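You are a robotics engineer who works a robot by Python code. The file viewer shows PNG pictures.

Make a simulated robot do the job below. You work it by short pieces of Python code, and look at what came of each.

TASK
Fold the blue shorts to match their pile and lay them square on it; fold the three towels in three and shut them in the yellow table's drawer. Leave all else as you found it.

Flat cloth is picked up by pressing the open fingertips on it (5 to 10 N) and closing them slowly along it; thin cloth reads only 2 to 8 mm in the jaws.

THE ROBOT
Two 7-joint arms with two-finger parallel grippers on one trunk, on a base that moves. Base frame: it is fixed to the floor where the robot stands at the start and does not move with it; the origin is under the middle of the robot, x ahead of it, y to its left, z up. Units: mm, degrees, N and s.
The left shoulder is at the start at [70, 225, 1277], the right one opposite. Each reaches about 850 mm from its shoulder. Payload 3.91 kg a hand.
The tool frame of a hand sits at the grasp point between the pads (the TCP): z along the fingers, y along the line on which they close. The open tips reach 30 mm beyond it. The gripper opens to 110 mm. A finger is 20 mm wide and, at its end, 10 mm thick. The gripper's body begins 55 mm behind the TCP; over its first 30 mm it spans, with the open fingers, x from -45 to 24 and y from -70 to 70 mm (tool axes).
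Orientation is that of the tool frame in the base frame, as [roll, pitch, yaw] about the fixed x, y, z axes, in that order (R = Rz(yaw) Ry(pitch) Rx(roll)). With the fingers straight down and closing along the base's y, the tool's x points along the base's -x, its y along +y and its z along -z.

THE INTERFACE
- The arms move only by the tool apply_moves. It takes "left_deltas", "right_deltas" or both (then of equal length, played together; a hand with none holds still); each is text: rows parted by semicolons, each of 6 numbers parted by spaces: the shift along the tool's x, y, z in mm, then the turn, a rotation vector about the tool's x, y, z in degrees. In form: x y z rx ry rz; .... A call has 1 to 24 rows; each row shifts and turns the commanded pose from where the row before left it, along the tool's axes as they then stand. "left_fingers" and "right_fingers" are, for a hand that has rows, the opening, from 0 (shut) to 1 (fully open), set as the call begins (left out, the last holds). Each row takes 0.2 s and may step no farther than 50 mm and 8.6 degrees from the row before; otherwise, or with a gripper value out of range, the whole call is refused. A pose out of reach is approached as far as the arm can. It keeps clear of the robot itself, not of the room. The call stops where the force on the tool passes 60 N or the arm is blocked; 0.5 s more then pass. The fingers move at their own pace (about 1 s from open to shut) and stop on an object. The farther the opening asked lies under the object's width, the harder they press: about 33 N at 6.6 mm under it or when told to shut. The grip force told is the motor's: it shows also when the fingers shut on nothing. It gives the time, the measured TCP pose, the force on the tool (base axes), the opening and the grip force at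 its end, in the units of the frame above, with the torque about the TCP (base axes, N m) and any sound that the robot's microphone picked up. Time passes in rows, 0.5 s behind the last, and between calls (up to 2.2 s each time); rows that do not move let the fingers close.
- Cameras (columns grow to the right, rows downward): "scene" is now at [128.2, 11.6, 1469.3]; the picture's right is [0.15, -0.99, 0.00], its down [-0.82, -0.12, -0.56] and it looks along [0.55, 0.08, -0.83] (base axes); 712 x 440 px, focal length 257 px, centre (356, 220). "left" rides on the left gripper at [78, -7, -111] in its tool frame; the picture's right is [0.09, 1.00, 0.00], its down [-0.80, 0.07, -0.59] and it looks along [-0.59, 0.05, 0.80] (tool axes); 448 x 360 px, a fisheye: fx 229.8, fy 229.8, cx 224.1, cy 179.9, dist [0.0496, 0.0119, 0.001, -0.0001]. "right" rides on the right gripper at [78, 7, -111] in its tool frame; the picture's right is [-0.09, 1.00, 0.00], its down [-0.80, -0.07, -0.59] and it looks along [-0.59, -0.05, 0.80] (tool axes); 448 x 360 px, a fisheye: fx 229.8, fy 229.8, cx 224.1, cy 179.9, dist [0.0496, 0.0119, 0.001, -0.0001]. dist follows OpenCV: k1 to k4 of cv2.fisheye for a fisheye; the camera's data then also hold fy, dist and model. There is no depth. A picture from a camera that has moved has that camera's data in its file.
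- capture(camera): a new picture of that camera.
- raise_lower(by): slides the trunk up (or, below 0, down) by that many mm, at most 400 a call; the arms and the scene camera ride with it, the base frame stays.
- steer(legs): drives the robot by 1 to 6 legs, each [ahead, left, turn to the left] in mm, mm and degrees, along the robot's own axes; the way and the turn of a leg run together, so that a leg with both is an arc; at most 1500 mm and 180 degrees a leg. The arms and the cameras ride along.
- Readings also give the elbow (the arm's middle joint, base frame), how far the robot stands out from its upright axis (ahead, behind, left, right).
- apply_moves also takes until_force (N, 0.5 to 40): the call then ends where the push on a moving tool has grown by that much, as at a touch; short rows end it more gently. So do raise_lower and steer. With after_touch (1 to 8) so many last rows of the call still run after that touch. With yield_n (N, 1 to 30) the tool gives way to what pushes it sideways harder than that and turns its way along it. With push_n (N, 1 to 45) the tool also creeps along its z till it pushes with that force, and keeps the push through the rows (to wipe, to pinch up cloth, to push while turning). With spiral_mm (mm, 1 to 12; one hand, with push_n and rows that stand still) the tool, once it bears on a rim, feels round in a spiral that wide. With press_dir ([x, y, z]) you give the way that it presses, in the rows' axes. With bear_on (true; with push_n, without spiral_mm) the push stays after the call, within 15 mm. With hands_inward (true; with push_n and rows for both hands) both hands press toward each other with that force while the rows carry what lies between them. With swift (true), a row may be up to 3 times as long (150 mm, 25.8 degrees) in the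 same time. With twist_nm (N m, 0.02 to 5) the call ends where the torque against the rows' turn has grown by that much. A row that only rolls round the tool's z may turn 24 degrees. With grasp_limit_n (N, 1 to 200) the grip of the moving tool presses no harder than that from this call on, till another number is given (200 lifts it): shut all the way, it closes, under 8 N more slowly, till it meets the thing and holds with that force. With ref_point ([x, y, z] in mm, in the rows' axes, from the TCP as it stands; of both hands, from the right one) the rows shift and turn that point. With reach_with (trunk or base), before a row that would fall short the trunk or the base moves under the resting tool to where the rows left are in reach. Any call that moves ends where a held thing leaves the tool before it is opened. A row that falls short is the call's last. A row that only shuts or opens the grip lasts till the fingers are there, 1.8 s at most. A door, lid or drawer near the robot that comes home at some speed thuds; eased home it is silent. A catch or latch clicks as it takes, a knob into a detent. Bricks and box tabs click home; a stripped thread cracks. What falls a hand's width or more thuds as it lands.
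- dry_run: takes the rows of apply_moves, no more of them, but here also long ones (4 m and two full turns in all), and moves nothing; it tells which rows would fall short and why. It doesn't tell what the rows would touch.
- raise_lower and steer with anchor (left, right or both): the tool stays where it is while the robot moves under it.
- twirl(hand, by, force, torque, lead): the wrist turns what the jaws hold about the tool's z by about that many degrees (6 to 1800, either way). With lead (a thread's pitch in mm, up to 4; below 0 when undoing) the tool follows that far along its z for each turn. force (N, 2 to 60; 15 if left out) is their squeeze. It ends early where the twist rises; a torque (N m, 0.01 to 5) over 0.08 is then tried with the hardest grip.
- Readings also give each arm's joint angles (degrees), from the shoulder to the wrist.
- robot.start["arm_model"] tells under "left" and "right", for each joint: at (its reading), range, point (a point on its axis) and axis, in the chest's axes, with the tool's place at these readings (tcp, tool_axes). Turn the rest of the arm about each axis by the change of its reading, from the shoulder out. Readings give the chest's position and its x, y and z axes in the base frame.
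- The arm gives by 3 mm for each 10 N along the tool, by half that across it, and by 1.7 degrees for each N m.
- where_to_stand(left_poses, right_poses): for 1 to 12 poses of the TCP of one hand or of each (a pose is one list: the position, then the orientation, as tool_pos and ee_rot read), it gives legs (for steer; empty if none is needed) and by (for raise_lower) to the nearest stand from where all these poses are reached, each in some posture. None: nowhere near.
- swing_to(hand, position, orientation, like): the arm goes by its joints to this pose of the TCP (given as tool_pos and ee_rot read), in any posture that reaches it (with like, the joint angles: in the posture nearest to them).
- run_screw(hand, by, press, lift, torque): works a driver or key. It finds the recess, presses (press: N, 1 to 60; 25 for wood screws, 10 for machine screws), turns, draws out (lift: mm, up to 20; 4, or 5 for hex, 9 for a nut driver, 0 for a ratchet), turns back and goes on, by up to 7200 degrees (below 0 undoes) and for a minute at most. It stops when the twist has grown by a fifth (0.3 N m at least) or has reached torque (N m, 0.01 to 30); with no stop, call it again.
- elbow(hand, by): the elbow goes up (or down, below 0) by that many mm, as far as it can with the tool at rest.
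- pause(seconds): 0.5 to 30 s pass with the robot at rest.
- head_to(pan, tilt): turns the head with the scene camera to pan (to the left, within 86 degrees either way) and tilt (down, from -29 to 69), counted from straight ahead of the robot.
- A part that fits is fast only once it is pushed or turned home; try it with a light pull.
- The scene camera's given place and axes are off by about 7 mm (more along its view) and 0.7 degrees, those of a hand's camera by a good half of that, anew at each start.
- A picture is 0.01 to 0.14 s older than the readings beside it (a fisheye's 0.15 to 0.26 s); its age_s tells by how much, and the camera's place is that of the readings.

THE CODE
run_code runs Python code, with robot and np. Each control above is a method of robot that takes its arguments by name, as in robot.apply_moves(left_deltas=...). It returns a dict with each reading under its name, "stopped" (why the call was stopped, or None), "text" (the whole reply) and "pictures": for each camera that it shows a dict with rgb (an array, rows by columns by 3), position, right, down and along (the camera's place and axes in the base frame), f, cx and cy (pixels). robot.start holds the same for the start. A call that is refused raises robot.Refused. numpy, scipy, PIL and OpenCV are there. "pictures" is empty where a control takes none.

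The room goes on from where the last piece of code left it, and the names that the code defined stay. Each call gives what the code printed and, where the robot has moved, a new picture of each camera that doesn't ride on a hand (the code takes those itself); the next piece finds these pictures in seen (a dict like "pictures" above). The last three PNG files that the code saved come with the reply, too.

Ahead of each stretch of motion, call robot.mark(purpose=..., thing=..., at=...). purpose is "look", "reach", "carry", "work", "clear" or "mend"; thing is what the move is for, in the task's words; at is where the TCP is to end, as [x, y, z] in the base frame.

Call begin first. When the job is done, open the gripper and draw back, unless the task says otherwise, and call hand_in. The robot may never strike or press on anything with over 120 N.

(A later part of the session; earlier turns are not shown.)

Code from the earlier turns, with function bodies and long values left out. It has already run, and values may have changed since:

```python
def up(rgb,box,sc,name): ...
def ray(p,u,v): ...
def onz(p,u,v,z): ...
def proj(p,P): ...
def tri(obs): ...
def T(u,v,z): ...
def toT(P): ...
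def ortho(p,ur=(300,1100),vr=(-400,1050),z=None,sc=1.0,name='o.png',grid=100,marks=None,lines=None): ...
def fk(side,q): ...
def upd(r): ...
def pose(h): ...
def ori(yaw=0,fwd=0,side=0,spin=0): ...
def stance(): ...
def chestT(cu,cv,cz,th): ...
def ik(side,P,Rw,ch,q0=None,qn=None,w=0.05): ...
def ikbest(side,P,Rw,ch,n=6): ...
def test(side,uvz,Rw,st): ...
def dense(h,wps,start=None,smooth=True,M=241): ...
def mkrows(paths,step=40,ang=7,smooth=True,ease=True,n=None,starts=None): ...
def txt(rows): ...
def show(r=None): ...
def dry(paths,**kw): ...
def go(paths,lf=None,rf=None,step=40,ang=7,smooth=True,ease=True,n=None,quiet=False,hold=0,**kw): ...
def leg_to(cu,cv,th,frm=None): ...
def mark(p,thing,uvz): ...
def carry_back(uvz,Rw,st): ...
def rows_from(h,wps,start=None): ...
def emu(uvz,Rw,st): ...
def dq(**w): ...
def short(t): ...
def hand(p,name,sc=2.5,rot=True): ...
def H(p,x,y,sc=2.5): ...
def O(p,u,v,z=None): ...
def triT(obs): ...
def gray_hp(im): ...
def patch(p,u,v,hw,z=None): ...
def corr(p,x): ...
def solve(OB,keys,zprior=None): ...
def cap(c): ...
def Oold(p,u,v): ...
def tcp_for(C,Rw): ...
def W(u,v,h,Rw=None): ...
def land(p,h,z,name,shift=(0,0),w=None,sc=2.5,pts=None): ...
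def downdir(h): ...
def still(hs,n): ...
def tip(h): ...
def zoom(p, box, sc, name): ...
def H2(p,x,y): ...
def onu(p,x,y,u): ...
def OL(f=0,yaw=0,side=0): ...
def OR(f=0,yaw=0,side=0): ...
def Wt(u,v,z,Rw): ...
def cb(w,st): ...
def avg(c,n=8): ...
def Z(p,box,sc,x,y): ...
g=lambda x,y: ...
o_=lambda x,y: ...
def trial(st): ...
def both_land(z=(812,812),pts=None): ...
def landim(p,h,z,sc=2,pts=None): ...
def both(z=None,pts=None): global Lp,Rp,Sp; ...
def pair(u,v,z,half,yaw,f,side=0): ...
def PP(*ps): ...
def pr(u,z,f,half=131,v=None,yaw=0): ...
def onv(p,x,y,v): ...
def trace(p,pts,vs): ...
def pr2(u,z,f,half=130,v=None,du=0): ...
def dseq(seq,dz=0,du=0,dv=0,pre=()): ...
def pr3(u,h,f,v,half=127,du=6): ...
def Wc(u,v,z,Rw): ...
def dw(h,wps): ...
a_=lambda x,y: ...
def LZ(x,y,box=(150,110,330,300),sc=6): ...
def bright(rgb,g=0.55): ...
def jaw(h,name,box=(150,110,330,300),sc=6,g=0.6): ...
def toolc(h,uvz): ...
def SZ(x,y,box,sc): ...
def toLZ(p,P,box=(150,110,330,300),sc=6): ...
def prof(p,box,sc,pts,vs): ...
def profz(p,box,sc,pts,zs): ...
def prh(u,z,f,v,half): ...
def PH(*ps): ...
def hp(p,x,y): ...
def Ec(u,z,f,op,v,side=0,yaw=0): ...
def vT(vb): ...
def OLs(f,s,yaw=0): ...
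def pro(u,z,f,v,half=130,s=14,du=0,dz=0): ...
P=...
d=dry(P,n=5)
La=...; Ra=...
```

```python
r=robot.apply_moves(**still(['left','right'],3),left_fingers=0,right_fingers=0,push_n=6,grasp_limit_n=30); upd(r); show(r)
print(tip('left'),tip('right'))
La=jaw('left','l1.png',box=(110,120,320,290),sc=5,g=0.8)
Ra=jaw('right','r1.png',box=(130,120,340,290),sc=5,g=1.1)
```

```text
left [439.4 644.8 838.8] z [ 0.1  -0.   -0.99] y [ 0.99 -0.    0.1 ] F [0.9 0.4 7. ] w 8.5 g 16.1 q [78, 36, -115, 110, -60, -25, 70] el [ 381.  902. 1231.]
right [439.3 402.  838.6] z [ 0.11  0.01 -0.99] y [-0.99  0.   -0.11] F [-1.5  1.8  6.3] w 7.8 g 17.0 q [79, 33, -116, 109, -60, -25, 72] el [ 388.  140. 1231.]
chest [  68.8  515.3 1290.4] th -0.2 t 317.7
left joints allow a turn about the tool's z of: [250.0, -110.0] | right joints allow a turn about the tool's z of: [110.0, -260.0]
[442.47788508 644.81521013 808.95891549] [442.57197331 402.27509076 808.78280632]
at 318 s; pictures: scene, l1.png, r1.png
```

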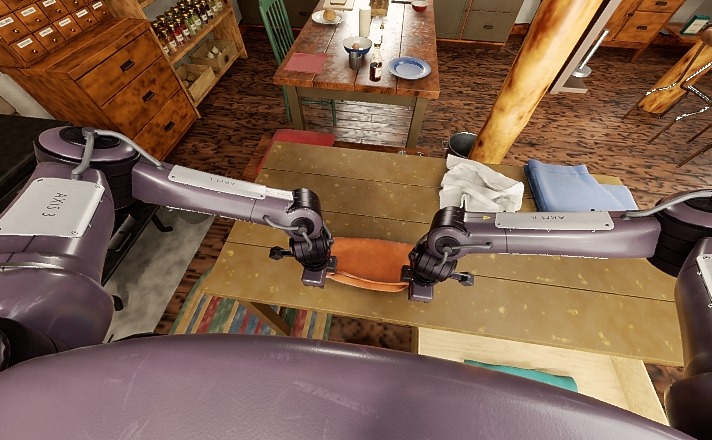

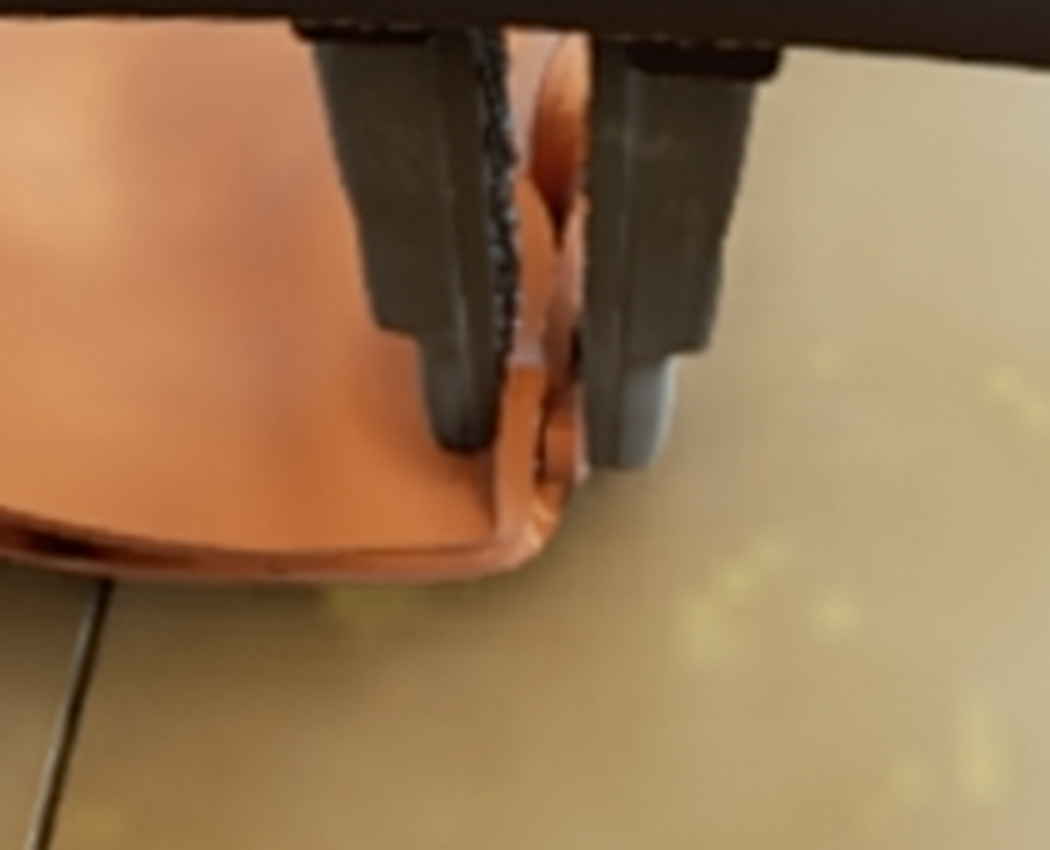

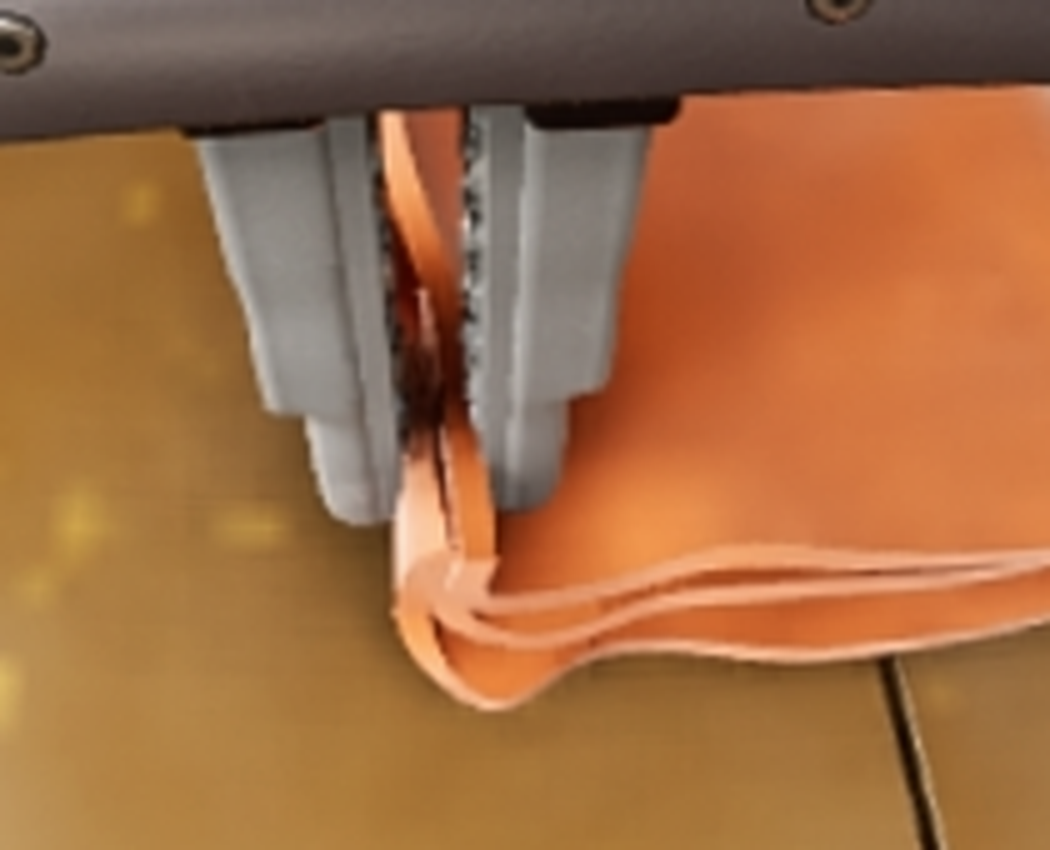

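```python
P=PH(prh(447,850,13,523,121.5),prh(468,925,29,521,122),prh(500,992,45,519,122.5))
d=dry(P)
if 'every row' in d['text']:
    mark('carry','orange towel',(190,72,680))
    r=go(P,step=28)
    La=jaw('left','l1.png',box=(90,140,340,340),sc=4,g=0.8)
    Ra=jaw('right','r1.png',box=(80,140,330,340),sc=4,g=1.1)
```

```text
dry 7 every row is in reach
left [ 478.1  642.1 1011.1] z [ 0.71 -0.   -0.71] y [ 0.71 -0.    0.71] F [ 0.9  0.9 -1. ] w 7.8 g 13.3 q [105, 28, -123, 137, -77, -52, 111] el [ 401.  867. 1352.]
right [ 480.   396.1 1011.6] z [ 0.71  0.   -0.71] y [-0.71 -0.   -0.71] F [-0.2  0.  -2.4] w 6.9 g 14.6 q [107, 25, -124, 136, -76, -51, 112] el [ 403.  176. 1360.]
chest [  69.8  515.1 1290.5] th -0.2 t 321.1
left joints allow a turn about the tool's z of: [300.0, -60.0] | right joints allow a turn about the tool's z of: [60.0, -300.0]
at 322 s; pictures: scene, l1.png, r1.png
```

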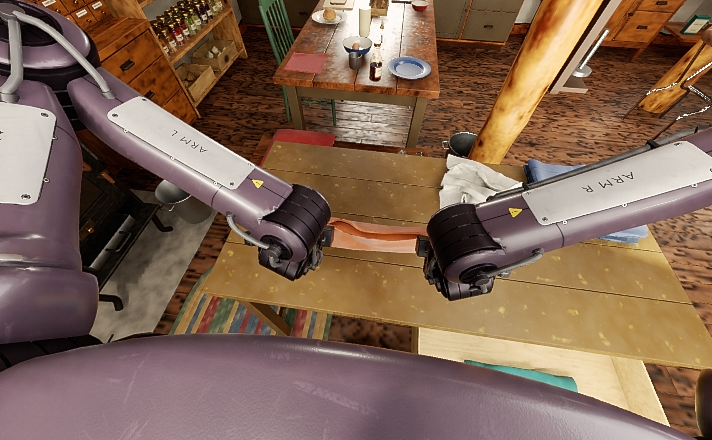

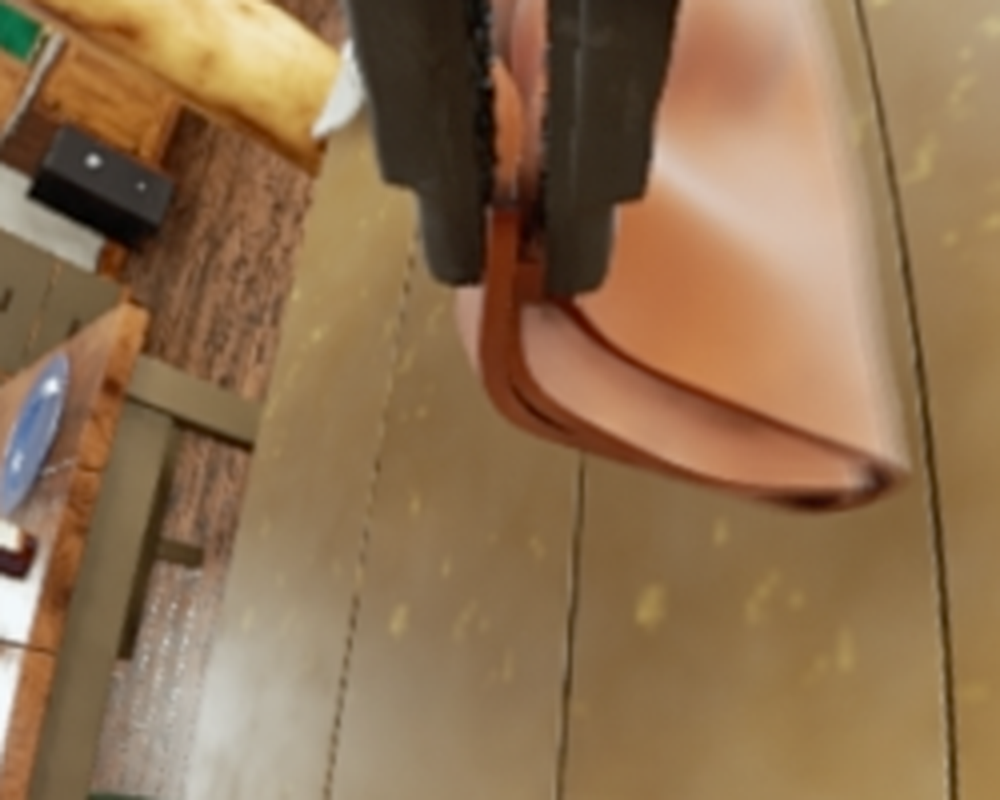

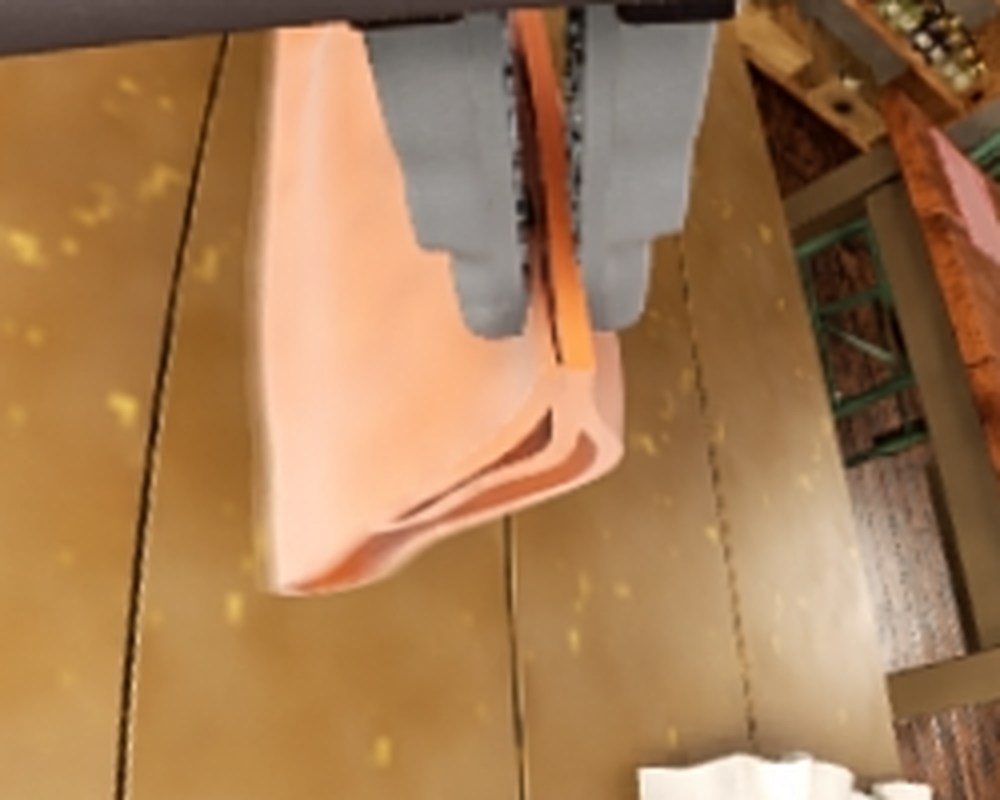

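```python
lg=leg_to(-132,62,0); print(lg)
r=robot.steer(legs=[list(map(float,lg))]); upd(r); show(r)
La=jaw('left','l1.png',box=(90,140,340,340),sc=4,g=1)
Ra=jaw('right','r1.png',box=(80,140,330,340),sc=4,g=1.1)
```

```text
[-200.9, -453.5, 0.22]
left [ 274.7  189.4 1011.2] z [ 0.71  0.   -0.71] y [ 0.71 -0.    0.71] F [ 1.3  1.5 -1.3] w 7.8 g 13.7 q [105, 28, -123, 137, -77, -52, 110] el [ 197.  415. 1352.]
right [ 276.8  -56.7 1011.3] z [ 0.71  0.   -0.71] y [-0.71 -0.01 -0.71] F [ 0.7 -0.5 -2.1] w 6.9 g 14.0 q [107, 25, -124, 136, -76, -51, 112] el [ 201. -276. 1360.]
chest [-133.5   61.8 1290.5] th -0.1 t 327.2
at 328 s; pictures: scene, l1.png, r1.png
```

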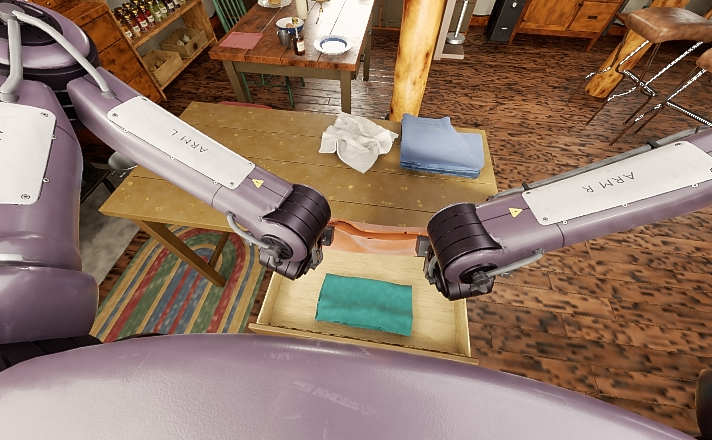

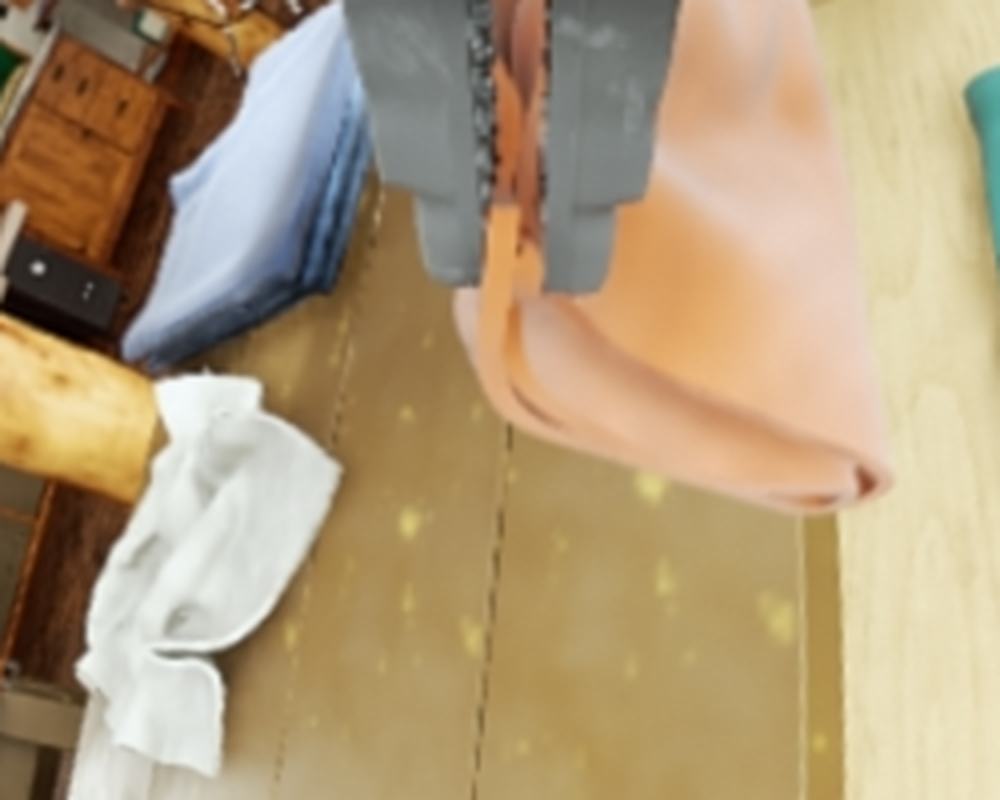

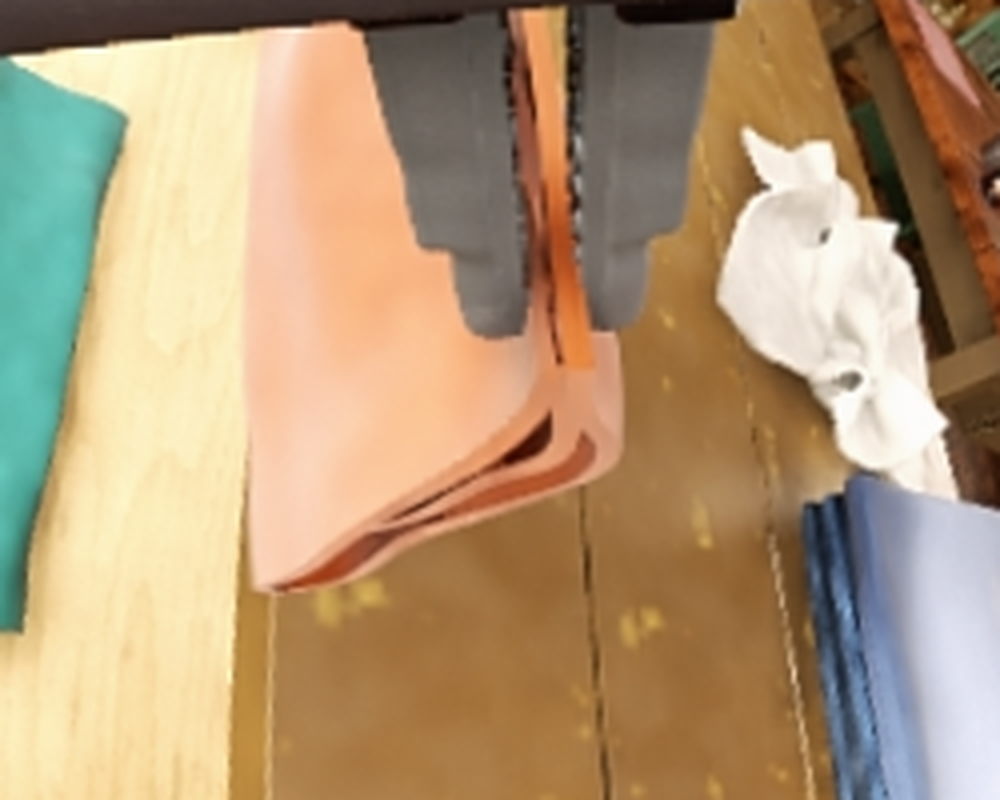

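```python
prof(La,(90,140,340,340),4,dict(bottom=(890,488),Bb=(800,510),mid=(600,455),bulge=(490,400)),(205,210,215,220))
prof(Ra,(80,140,330,340),4,dict(bottom=(258,588),mid=(450,525),bulge=(620,455)),(-72,-77,-82,-87))
VD=72
P1=PH(prh(296,915,45,VD-2,122.5),prh(297,840,45,VD,122.5),prh(305,800,45,VD,122.5))
P2=PH(prh(302,785,43,VD,122.5),prh(275,772,36,VD,122.5),prh(245,745,24,VD,122.5),prh(218,712,11,VD,122.5),prh(196,684,2,VD,122.5))
P3=PH(prh(186,684,1,VD,122.5),prh(170,686,-2,VD,122.5),prh(168,702,-2,VD,122.5))
d=dry({k:P1[k]+P2[k]+P3[k] for k in P1})
```

```text
bottom     [(287, 866), (280, 883), (272, 899), (265, 916)]
Bb         [(315, 863), (306, 880), (297, 896), (287, 913)]
mid        [(328, 933), (318, 944), (307, 955), (297, 967)]
bulge      [(324, 971), (314, 980), (304, 988), (294, 997)]
bottom     [(339, 799), (326, 823), (314, 847), (302, 871)]
mid        [(336, 907), (324, 922), (312, 937), (300, 952)]
bulge      [(331, 969), (320, 979), (308, 989), (296, 999)]
dry 14 every row is in reach
at 328 s; pictures: scene
```

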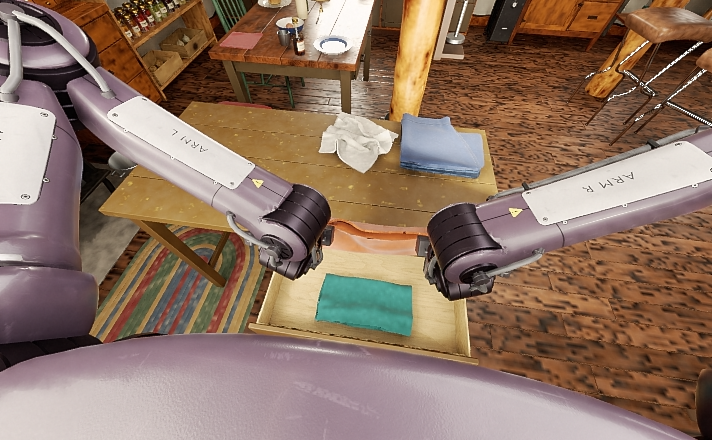

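```python
P1=PH(prh(300,915,45,VD-2,122.5),prh(308,845,45,VD,122.5),prh(322,803,45,VD,122.5))
P2=PH(prh(318,786,43,VD,122.5),prh(284,773,36,VD,122.5),prh(250,746,24,VD,122.5),prh(220,713,11,VD,122.5),prh(196,684,2,VD,122.5))
d=dry({k:P1[k]+P2[k]+P3[k] for k in P1})
if 'every row' in d['text']:
    r=go(P1,step=30,quiet=True)
    both()
    Lq,Rq=Lp,Rp
    show(r)
```

```text
dry 14 every row is in reach
left [300.5 194.7 824.2] z [ 0.71  0.   -0.71] y [0.71 0.   0.71] F [ 0.7  0.6 -1.6] w 7.8 g 14.0 q [86, 23, -146, 110, -16, -64, 65] el [ 211.  393. 1254.]
right [300.6 -49.7 824.5] z [ 0.71  0.   -0.71] y [-0.71 -0.01 -0.71] F [-0.7 -0.2 -1.5] w 6.9 g 14.5 q [86, 18, -144, 108, -25, -64, 74] el [ 218. -245. 1252.]
chest [-132.8   62.5 1289.7] th -0.1 t 330.8
left joints allow a turn about the tool's z of: [240.0, -270.0] | right joints allow a turn about the tool's z of: [270.0, -250.0]
at 331 s; pictures: scene, h.png
```

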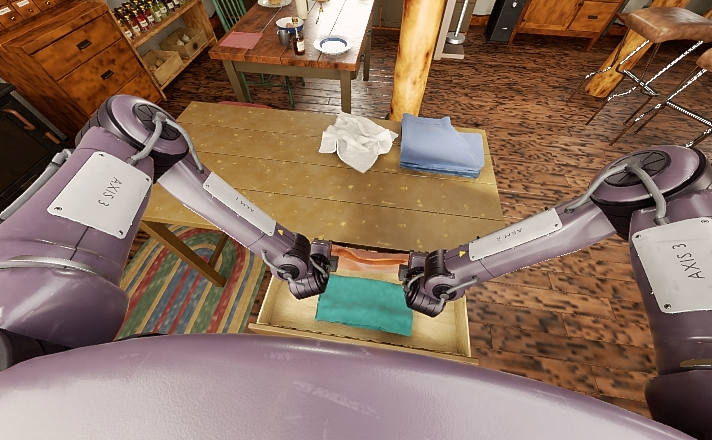

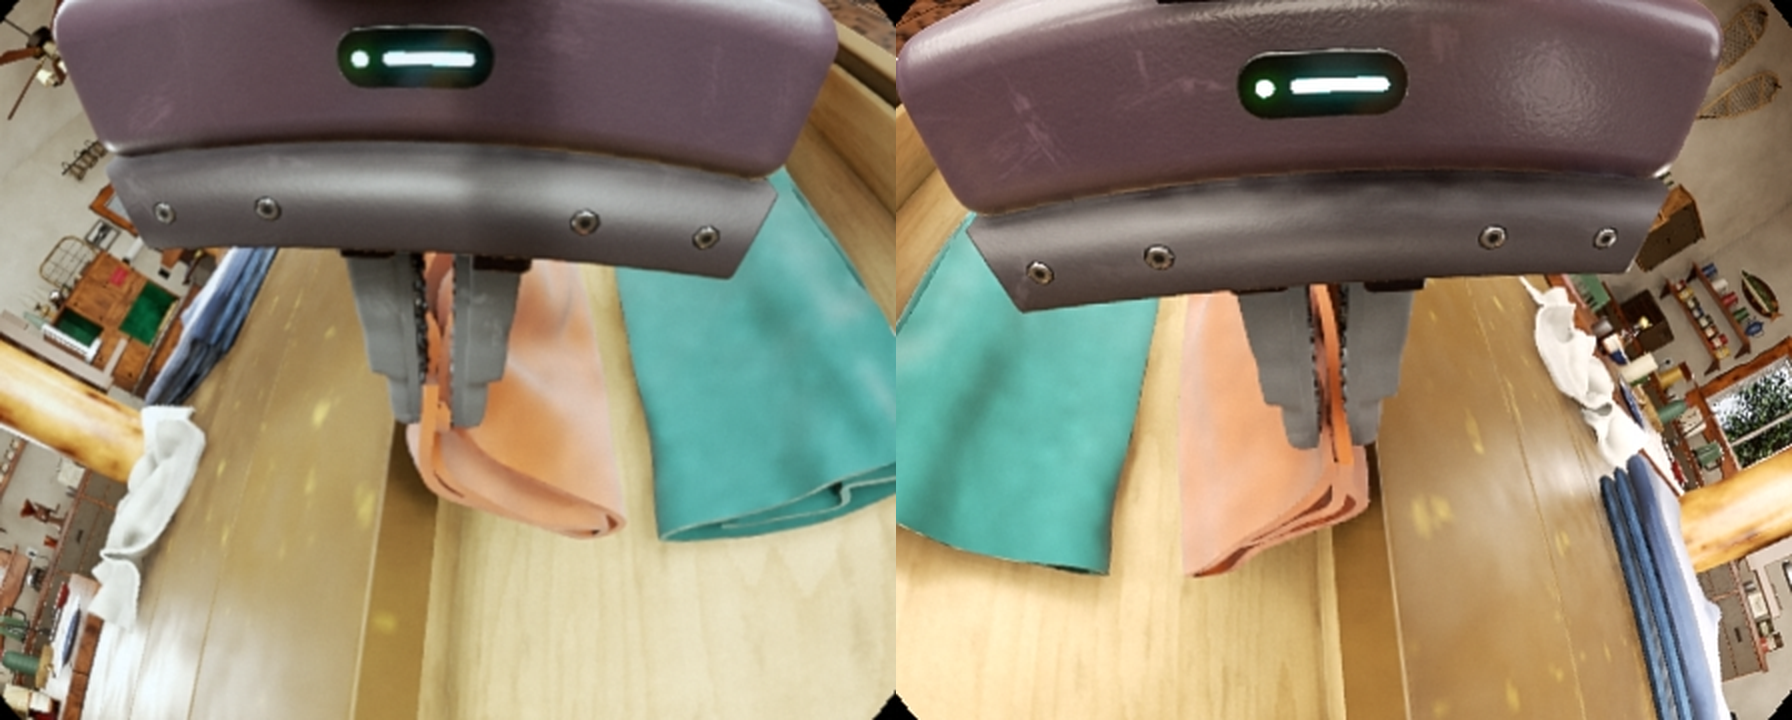

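```python
r=go(P2,step=24)
La=jaw('left','l1.png',box=(60,160,290,300),sc=6,g=1.0)
Ra=jaw('right','r1.png',box=(160,170,390,310),sc=6,g=1.0)
```

```text
left [194.5 194.3 714.1] z [ 0.04 -0.01 -1.  ] y [1.   0.   0.04] F [ 1.7 -0.   0.8] w 7.6 g 12.9 q [62, 31, -119, 94, -45, -28, 58] el [ 161.  428. 1156.]
right [194.6 -49.7 714.9] z [ 0.03  0.01 -1.  ] y [-1.    0.   -0.03] F [ 0.  -0.7  1.3] w 6.9 g 13.8 q [63, 27, -121, 92, -46, -27, 62] el [ 173. -283. 1157.]
chest [-133.6   62.4 1290.5] th -0.1 t 333.8
left joints allow a turn about the tool's z of: [250.0, -290.0] | right joints allow a turn about the tool's z of: [280.0, -250.0]
at 334 s; pictures: scene, l1.png, r1.png
```

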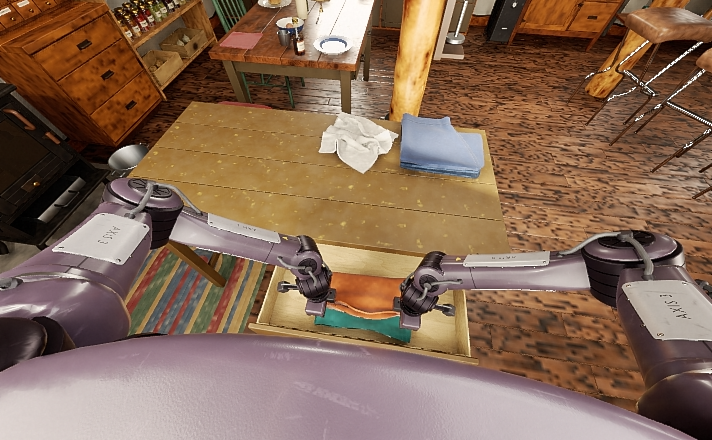

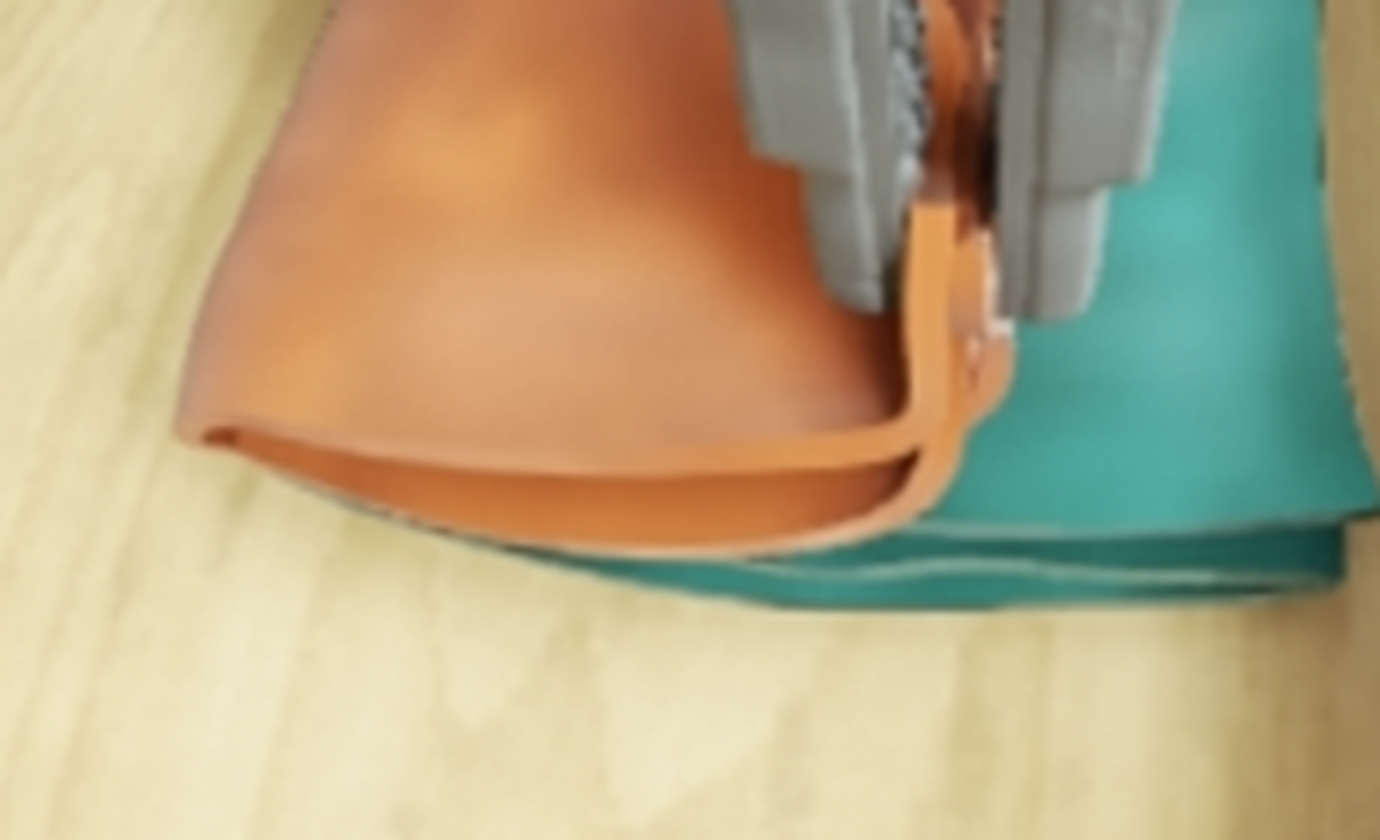

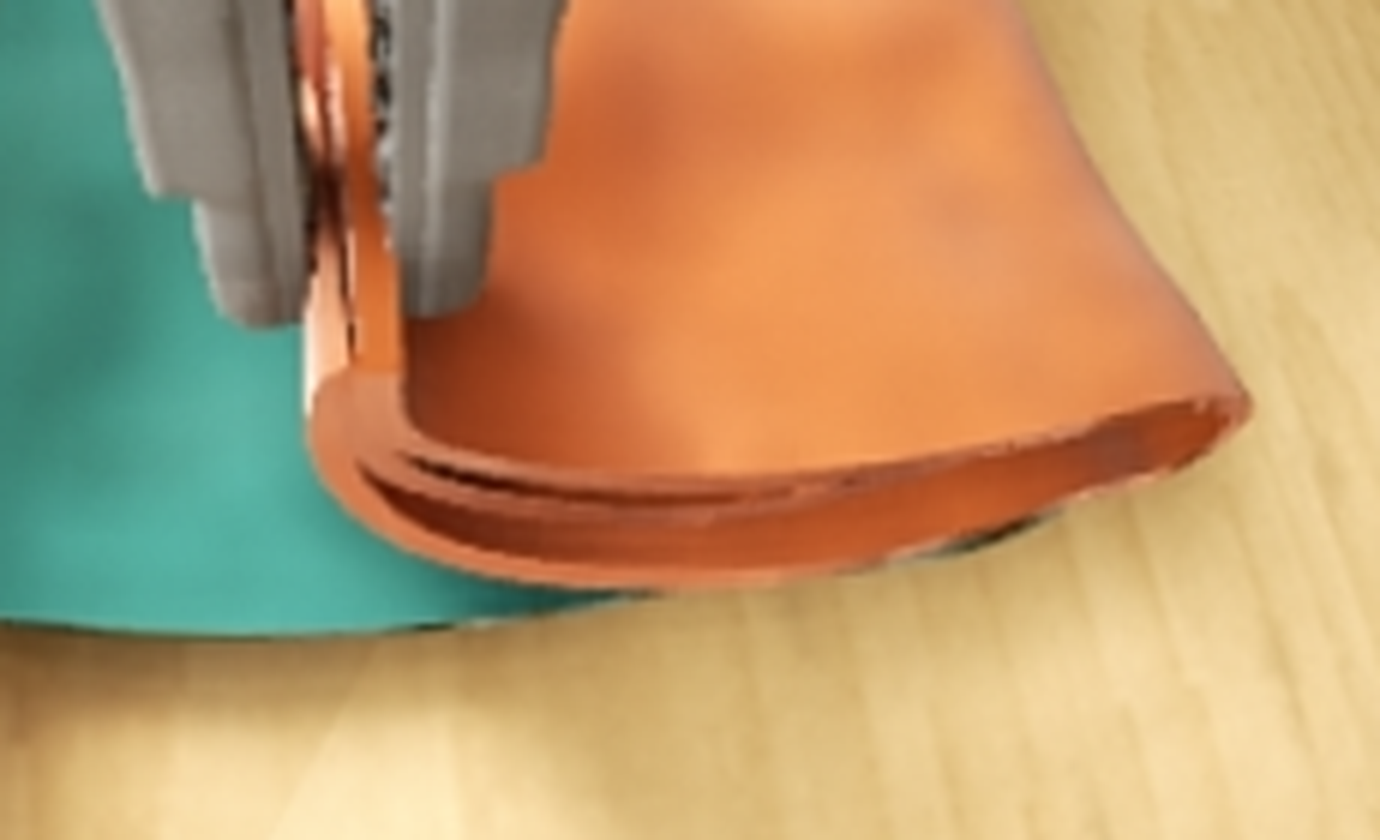

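```python
Sb=avg('scene',8)
ortho(Sb,(80,400),(-150,300),z=665,sc=2.4,name='o.png',grid=50)
prof(La,(60,160,290,300),6,dict(far=(178,430),bot=(680,555),Bmid=(620,470),gBc=(1380,510),gnose=(1340,570)),(210,215,220,225))
prof(Ra,(160,170,390,310),6,dict(far=(1250,405),bot=(680,585),Bmid=(700,478),gfar=(1040,525)),(-70,-75,-80))
```

```text
far        [(326, 639), (316, 653), (305, 667), (294, 681)]
bot        [(245, 611), (240, 627), (236, 643), (231, 659)]
Bmid       [(245, 648), (241, 661), (236, 674), (231, 687)]
gBc        [(140, 651), (144, 664), (147, 677), (150, 690)]
gnose      [(141, 626), (144, 641), (147, 655), (150, 670)]
far        [(329, 655), (316, 670), (303, 686)]
bot        [(247, 605), (242, 625), (236, 645)]
Bmid       [(237, 660), (232, 675), (227, 691)]
gfar       [(315, 607), (303, 627), (291, 647)]
at 334 s; pictures: o.png
```

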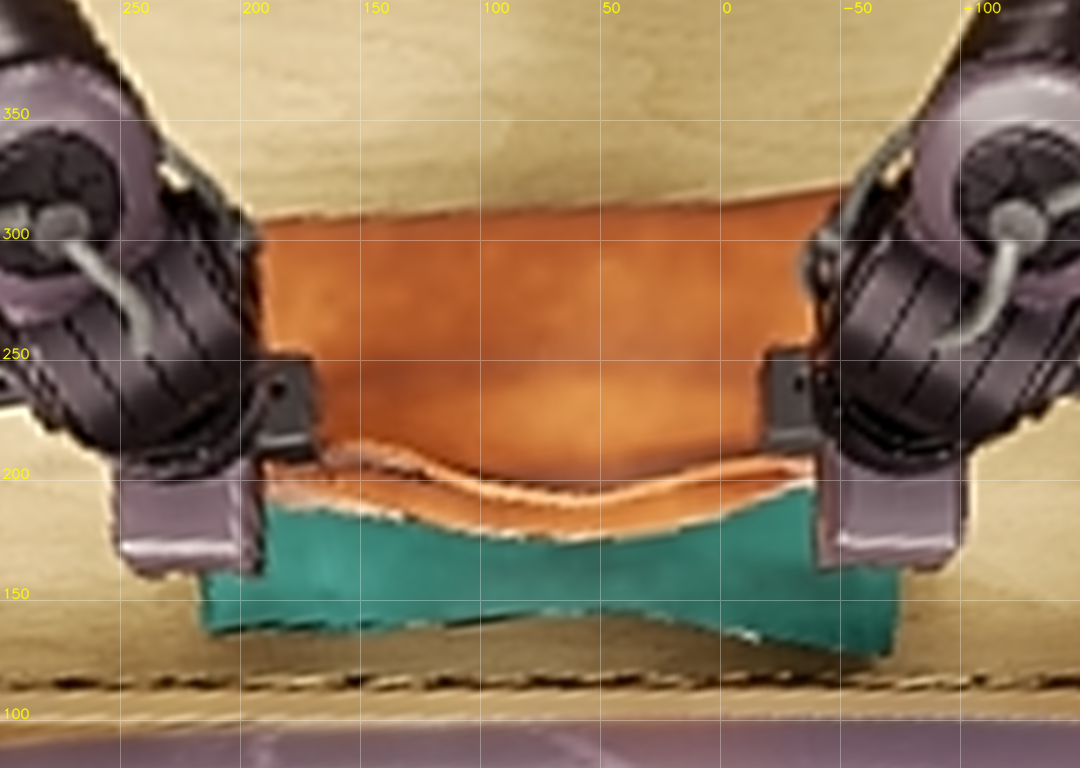

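```python
mark('clear','orange towel',(170,72,720))
P3=PH(prh(186,685,1,VD,122.5),prh(171,688,-2,VD,122.5),prh(169,706,-2,VD,122.5))
r=go(P3,lf=32/110,rf=32/110,n=5)
La=jaw('left','l1.png',box=(50,150,290,300),sc=6,g=1.0)
Ra=jaw('right','r1.png',box=(160,160,400,310),sc=6,g=1.0)
Sb=avg('scene',8)
ortho(Sb,(80,400),(-150,300),z=675,sc=2.4,name='o.png',grid=50)
```

```text
left [170.4 194.3 735.4] z [-0.04 -0.   -1.  ] y [ 1.    0.   -0.04] F [ 1.5  0.5 -1.9] w 31.5 g 0.1 q [62, 33, -117, 99, -51, -27, 61] el [ 160.  437. 1162.]
right [169.8 -50.5 735. ] z [-0.03 -0.   -1.  ] y [-1.    0.    0.03] F [ 0.  -0.6 -0.3] w 31.7 g 0.0 q [64, 28, -119, 97, -52, -26, 66] el [ 172. -291. 1163.]
chest [-133.6   62.4 1290.4] th -0.1 t 335.3
left joints allow a turn about the tool's z of: [250.0, -310.0] | right joints allow a turn about the tool's z of: [300.0, -250.0]
at 335 s; pictures: scene, l1.png, r1.png, o.png
```

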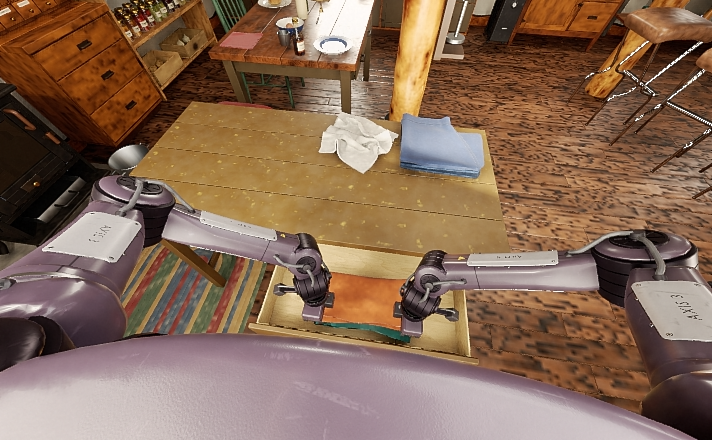

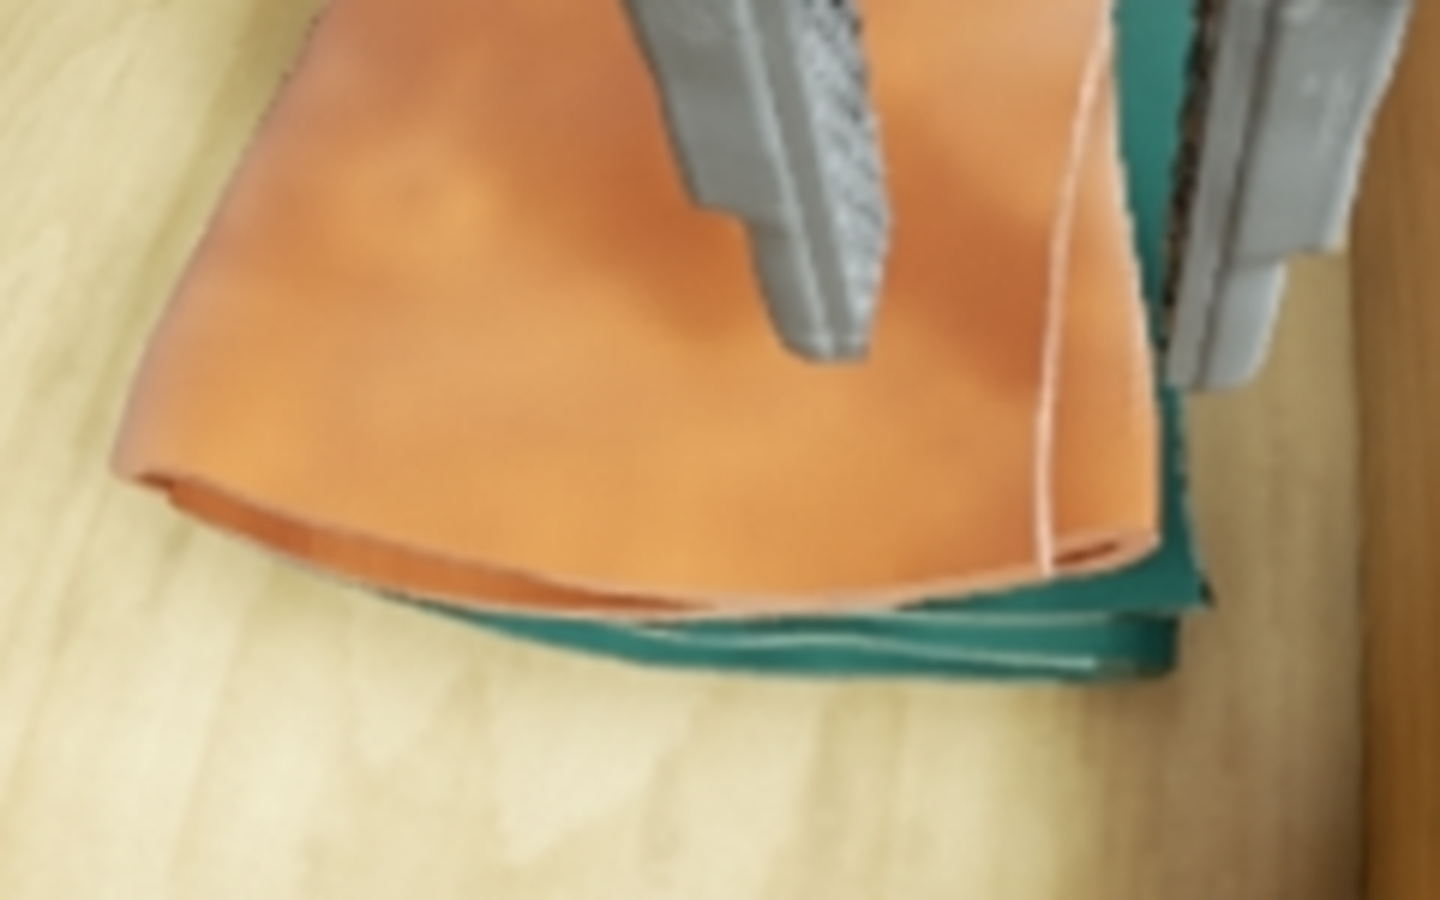

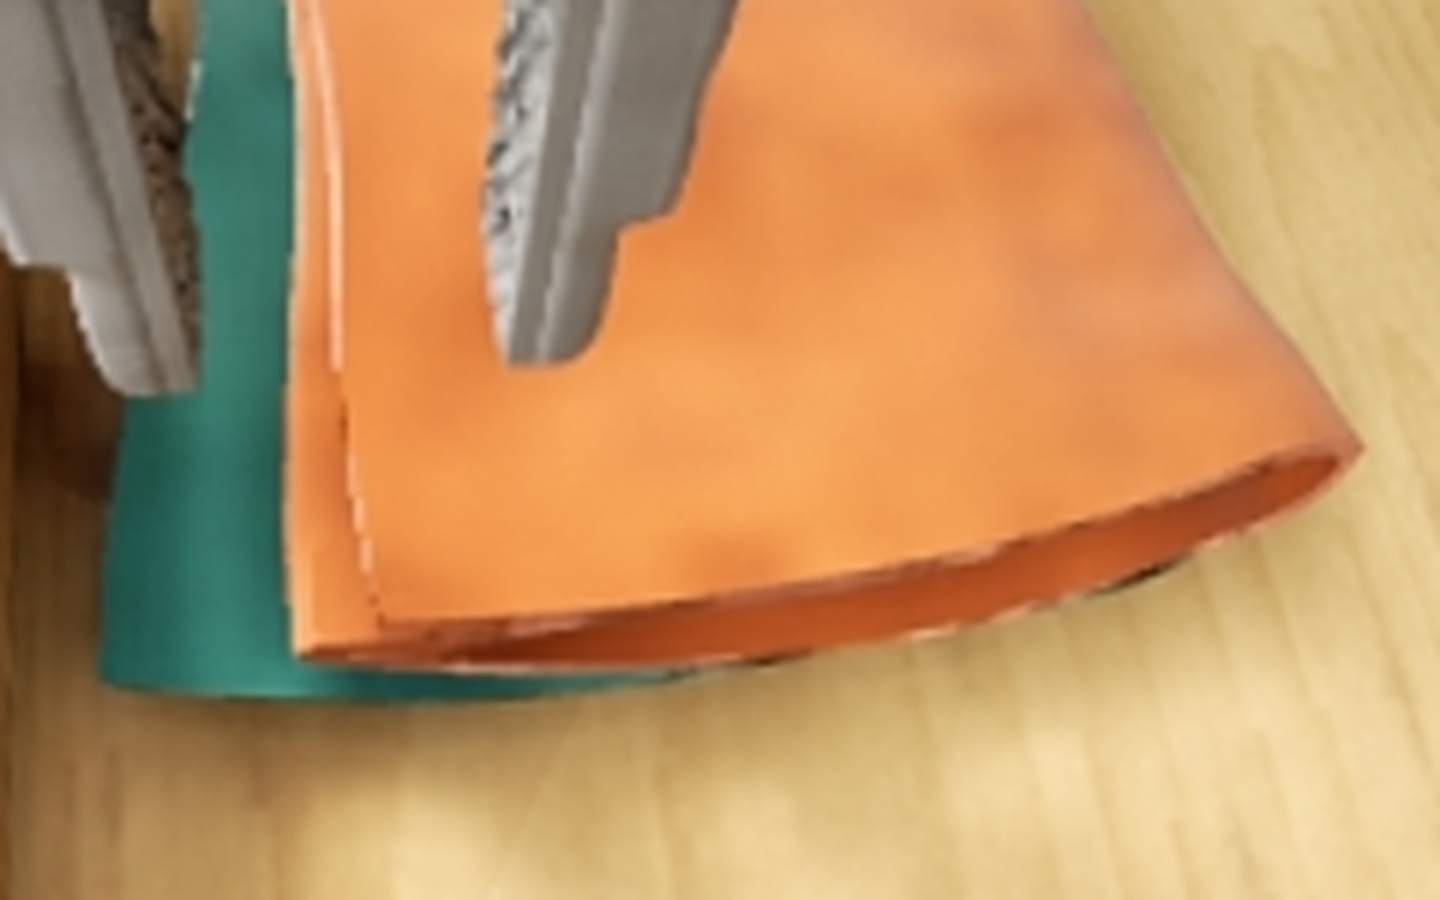

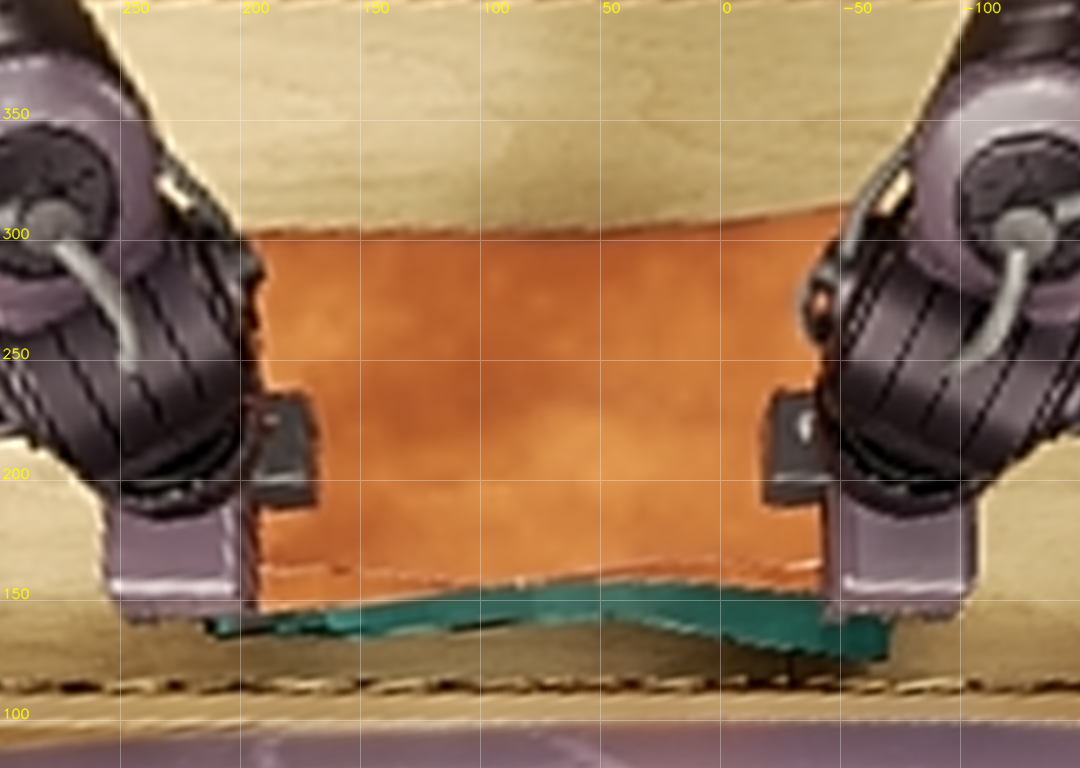

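```python
ortho(Sb,(600,1000),(-20,380),z=810,sc=2.6,name='o.png',grid=50)
prof(Ra,(160,160,400,310),6,dict(gnear=(100,680),gfar=(1165,570),ofar=(1362,447),onose=(297,655)),(-66,-72,-78))
```

```text
gnear      [(116, 613), (121, 636), (126, 660)]
gfar       [(330, 584), (313, 611), (297, 638)]
ofar       [(342, 643), (324, 664), (307, 685)]
onose      [(151, 621), (153, 644), (154, 667)]
at 335 s; pictures: o.png
```

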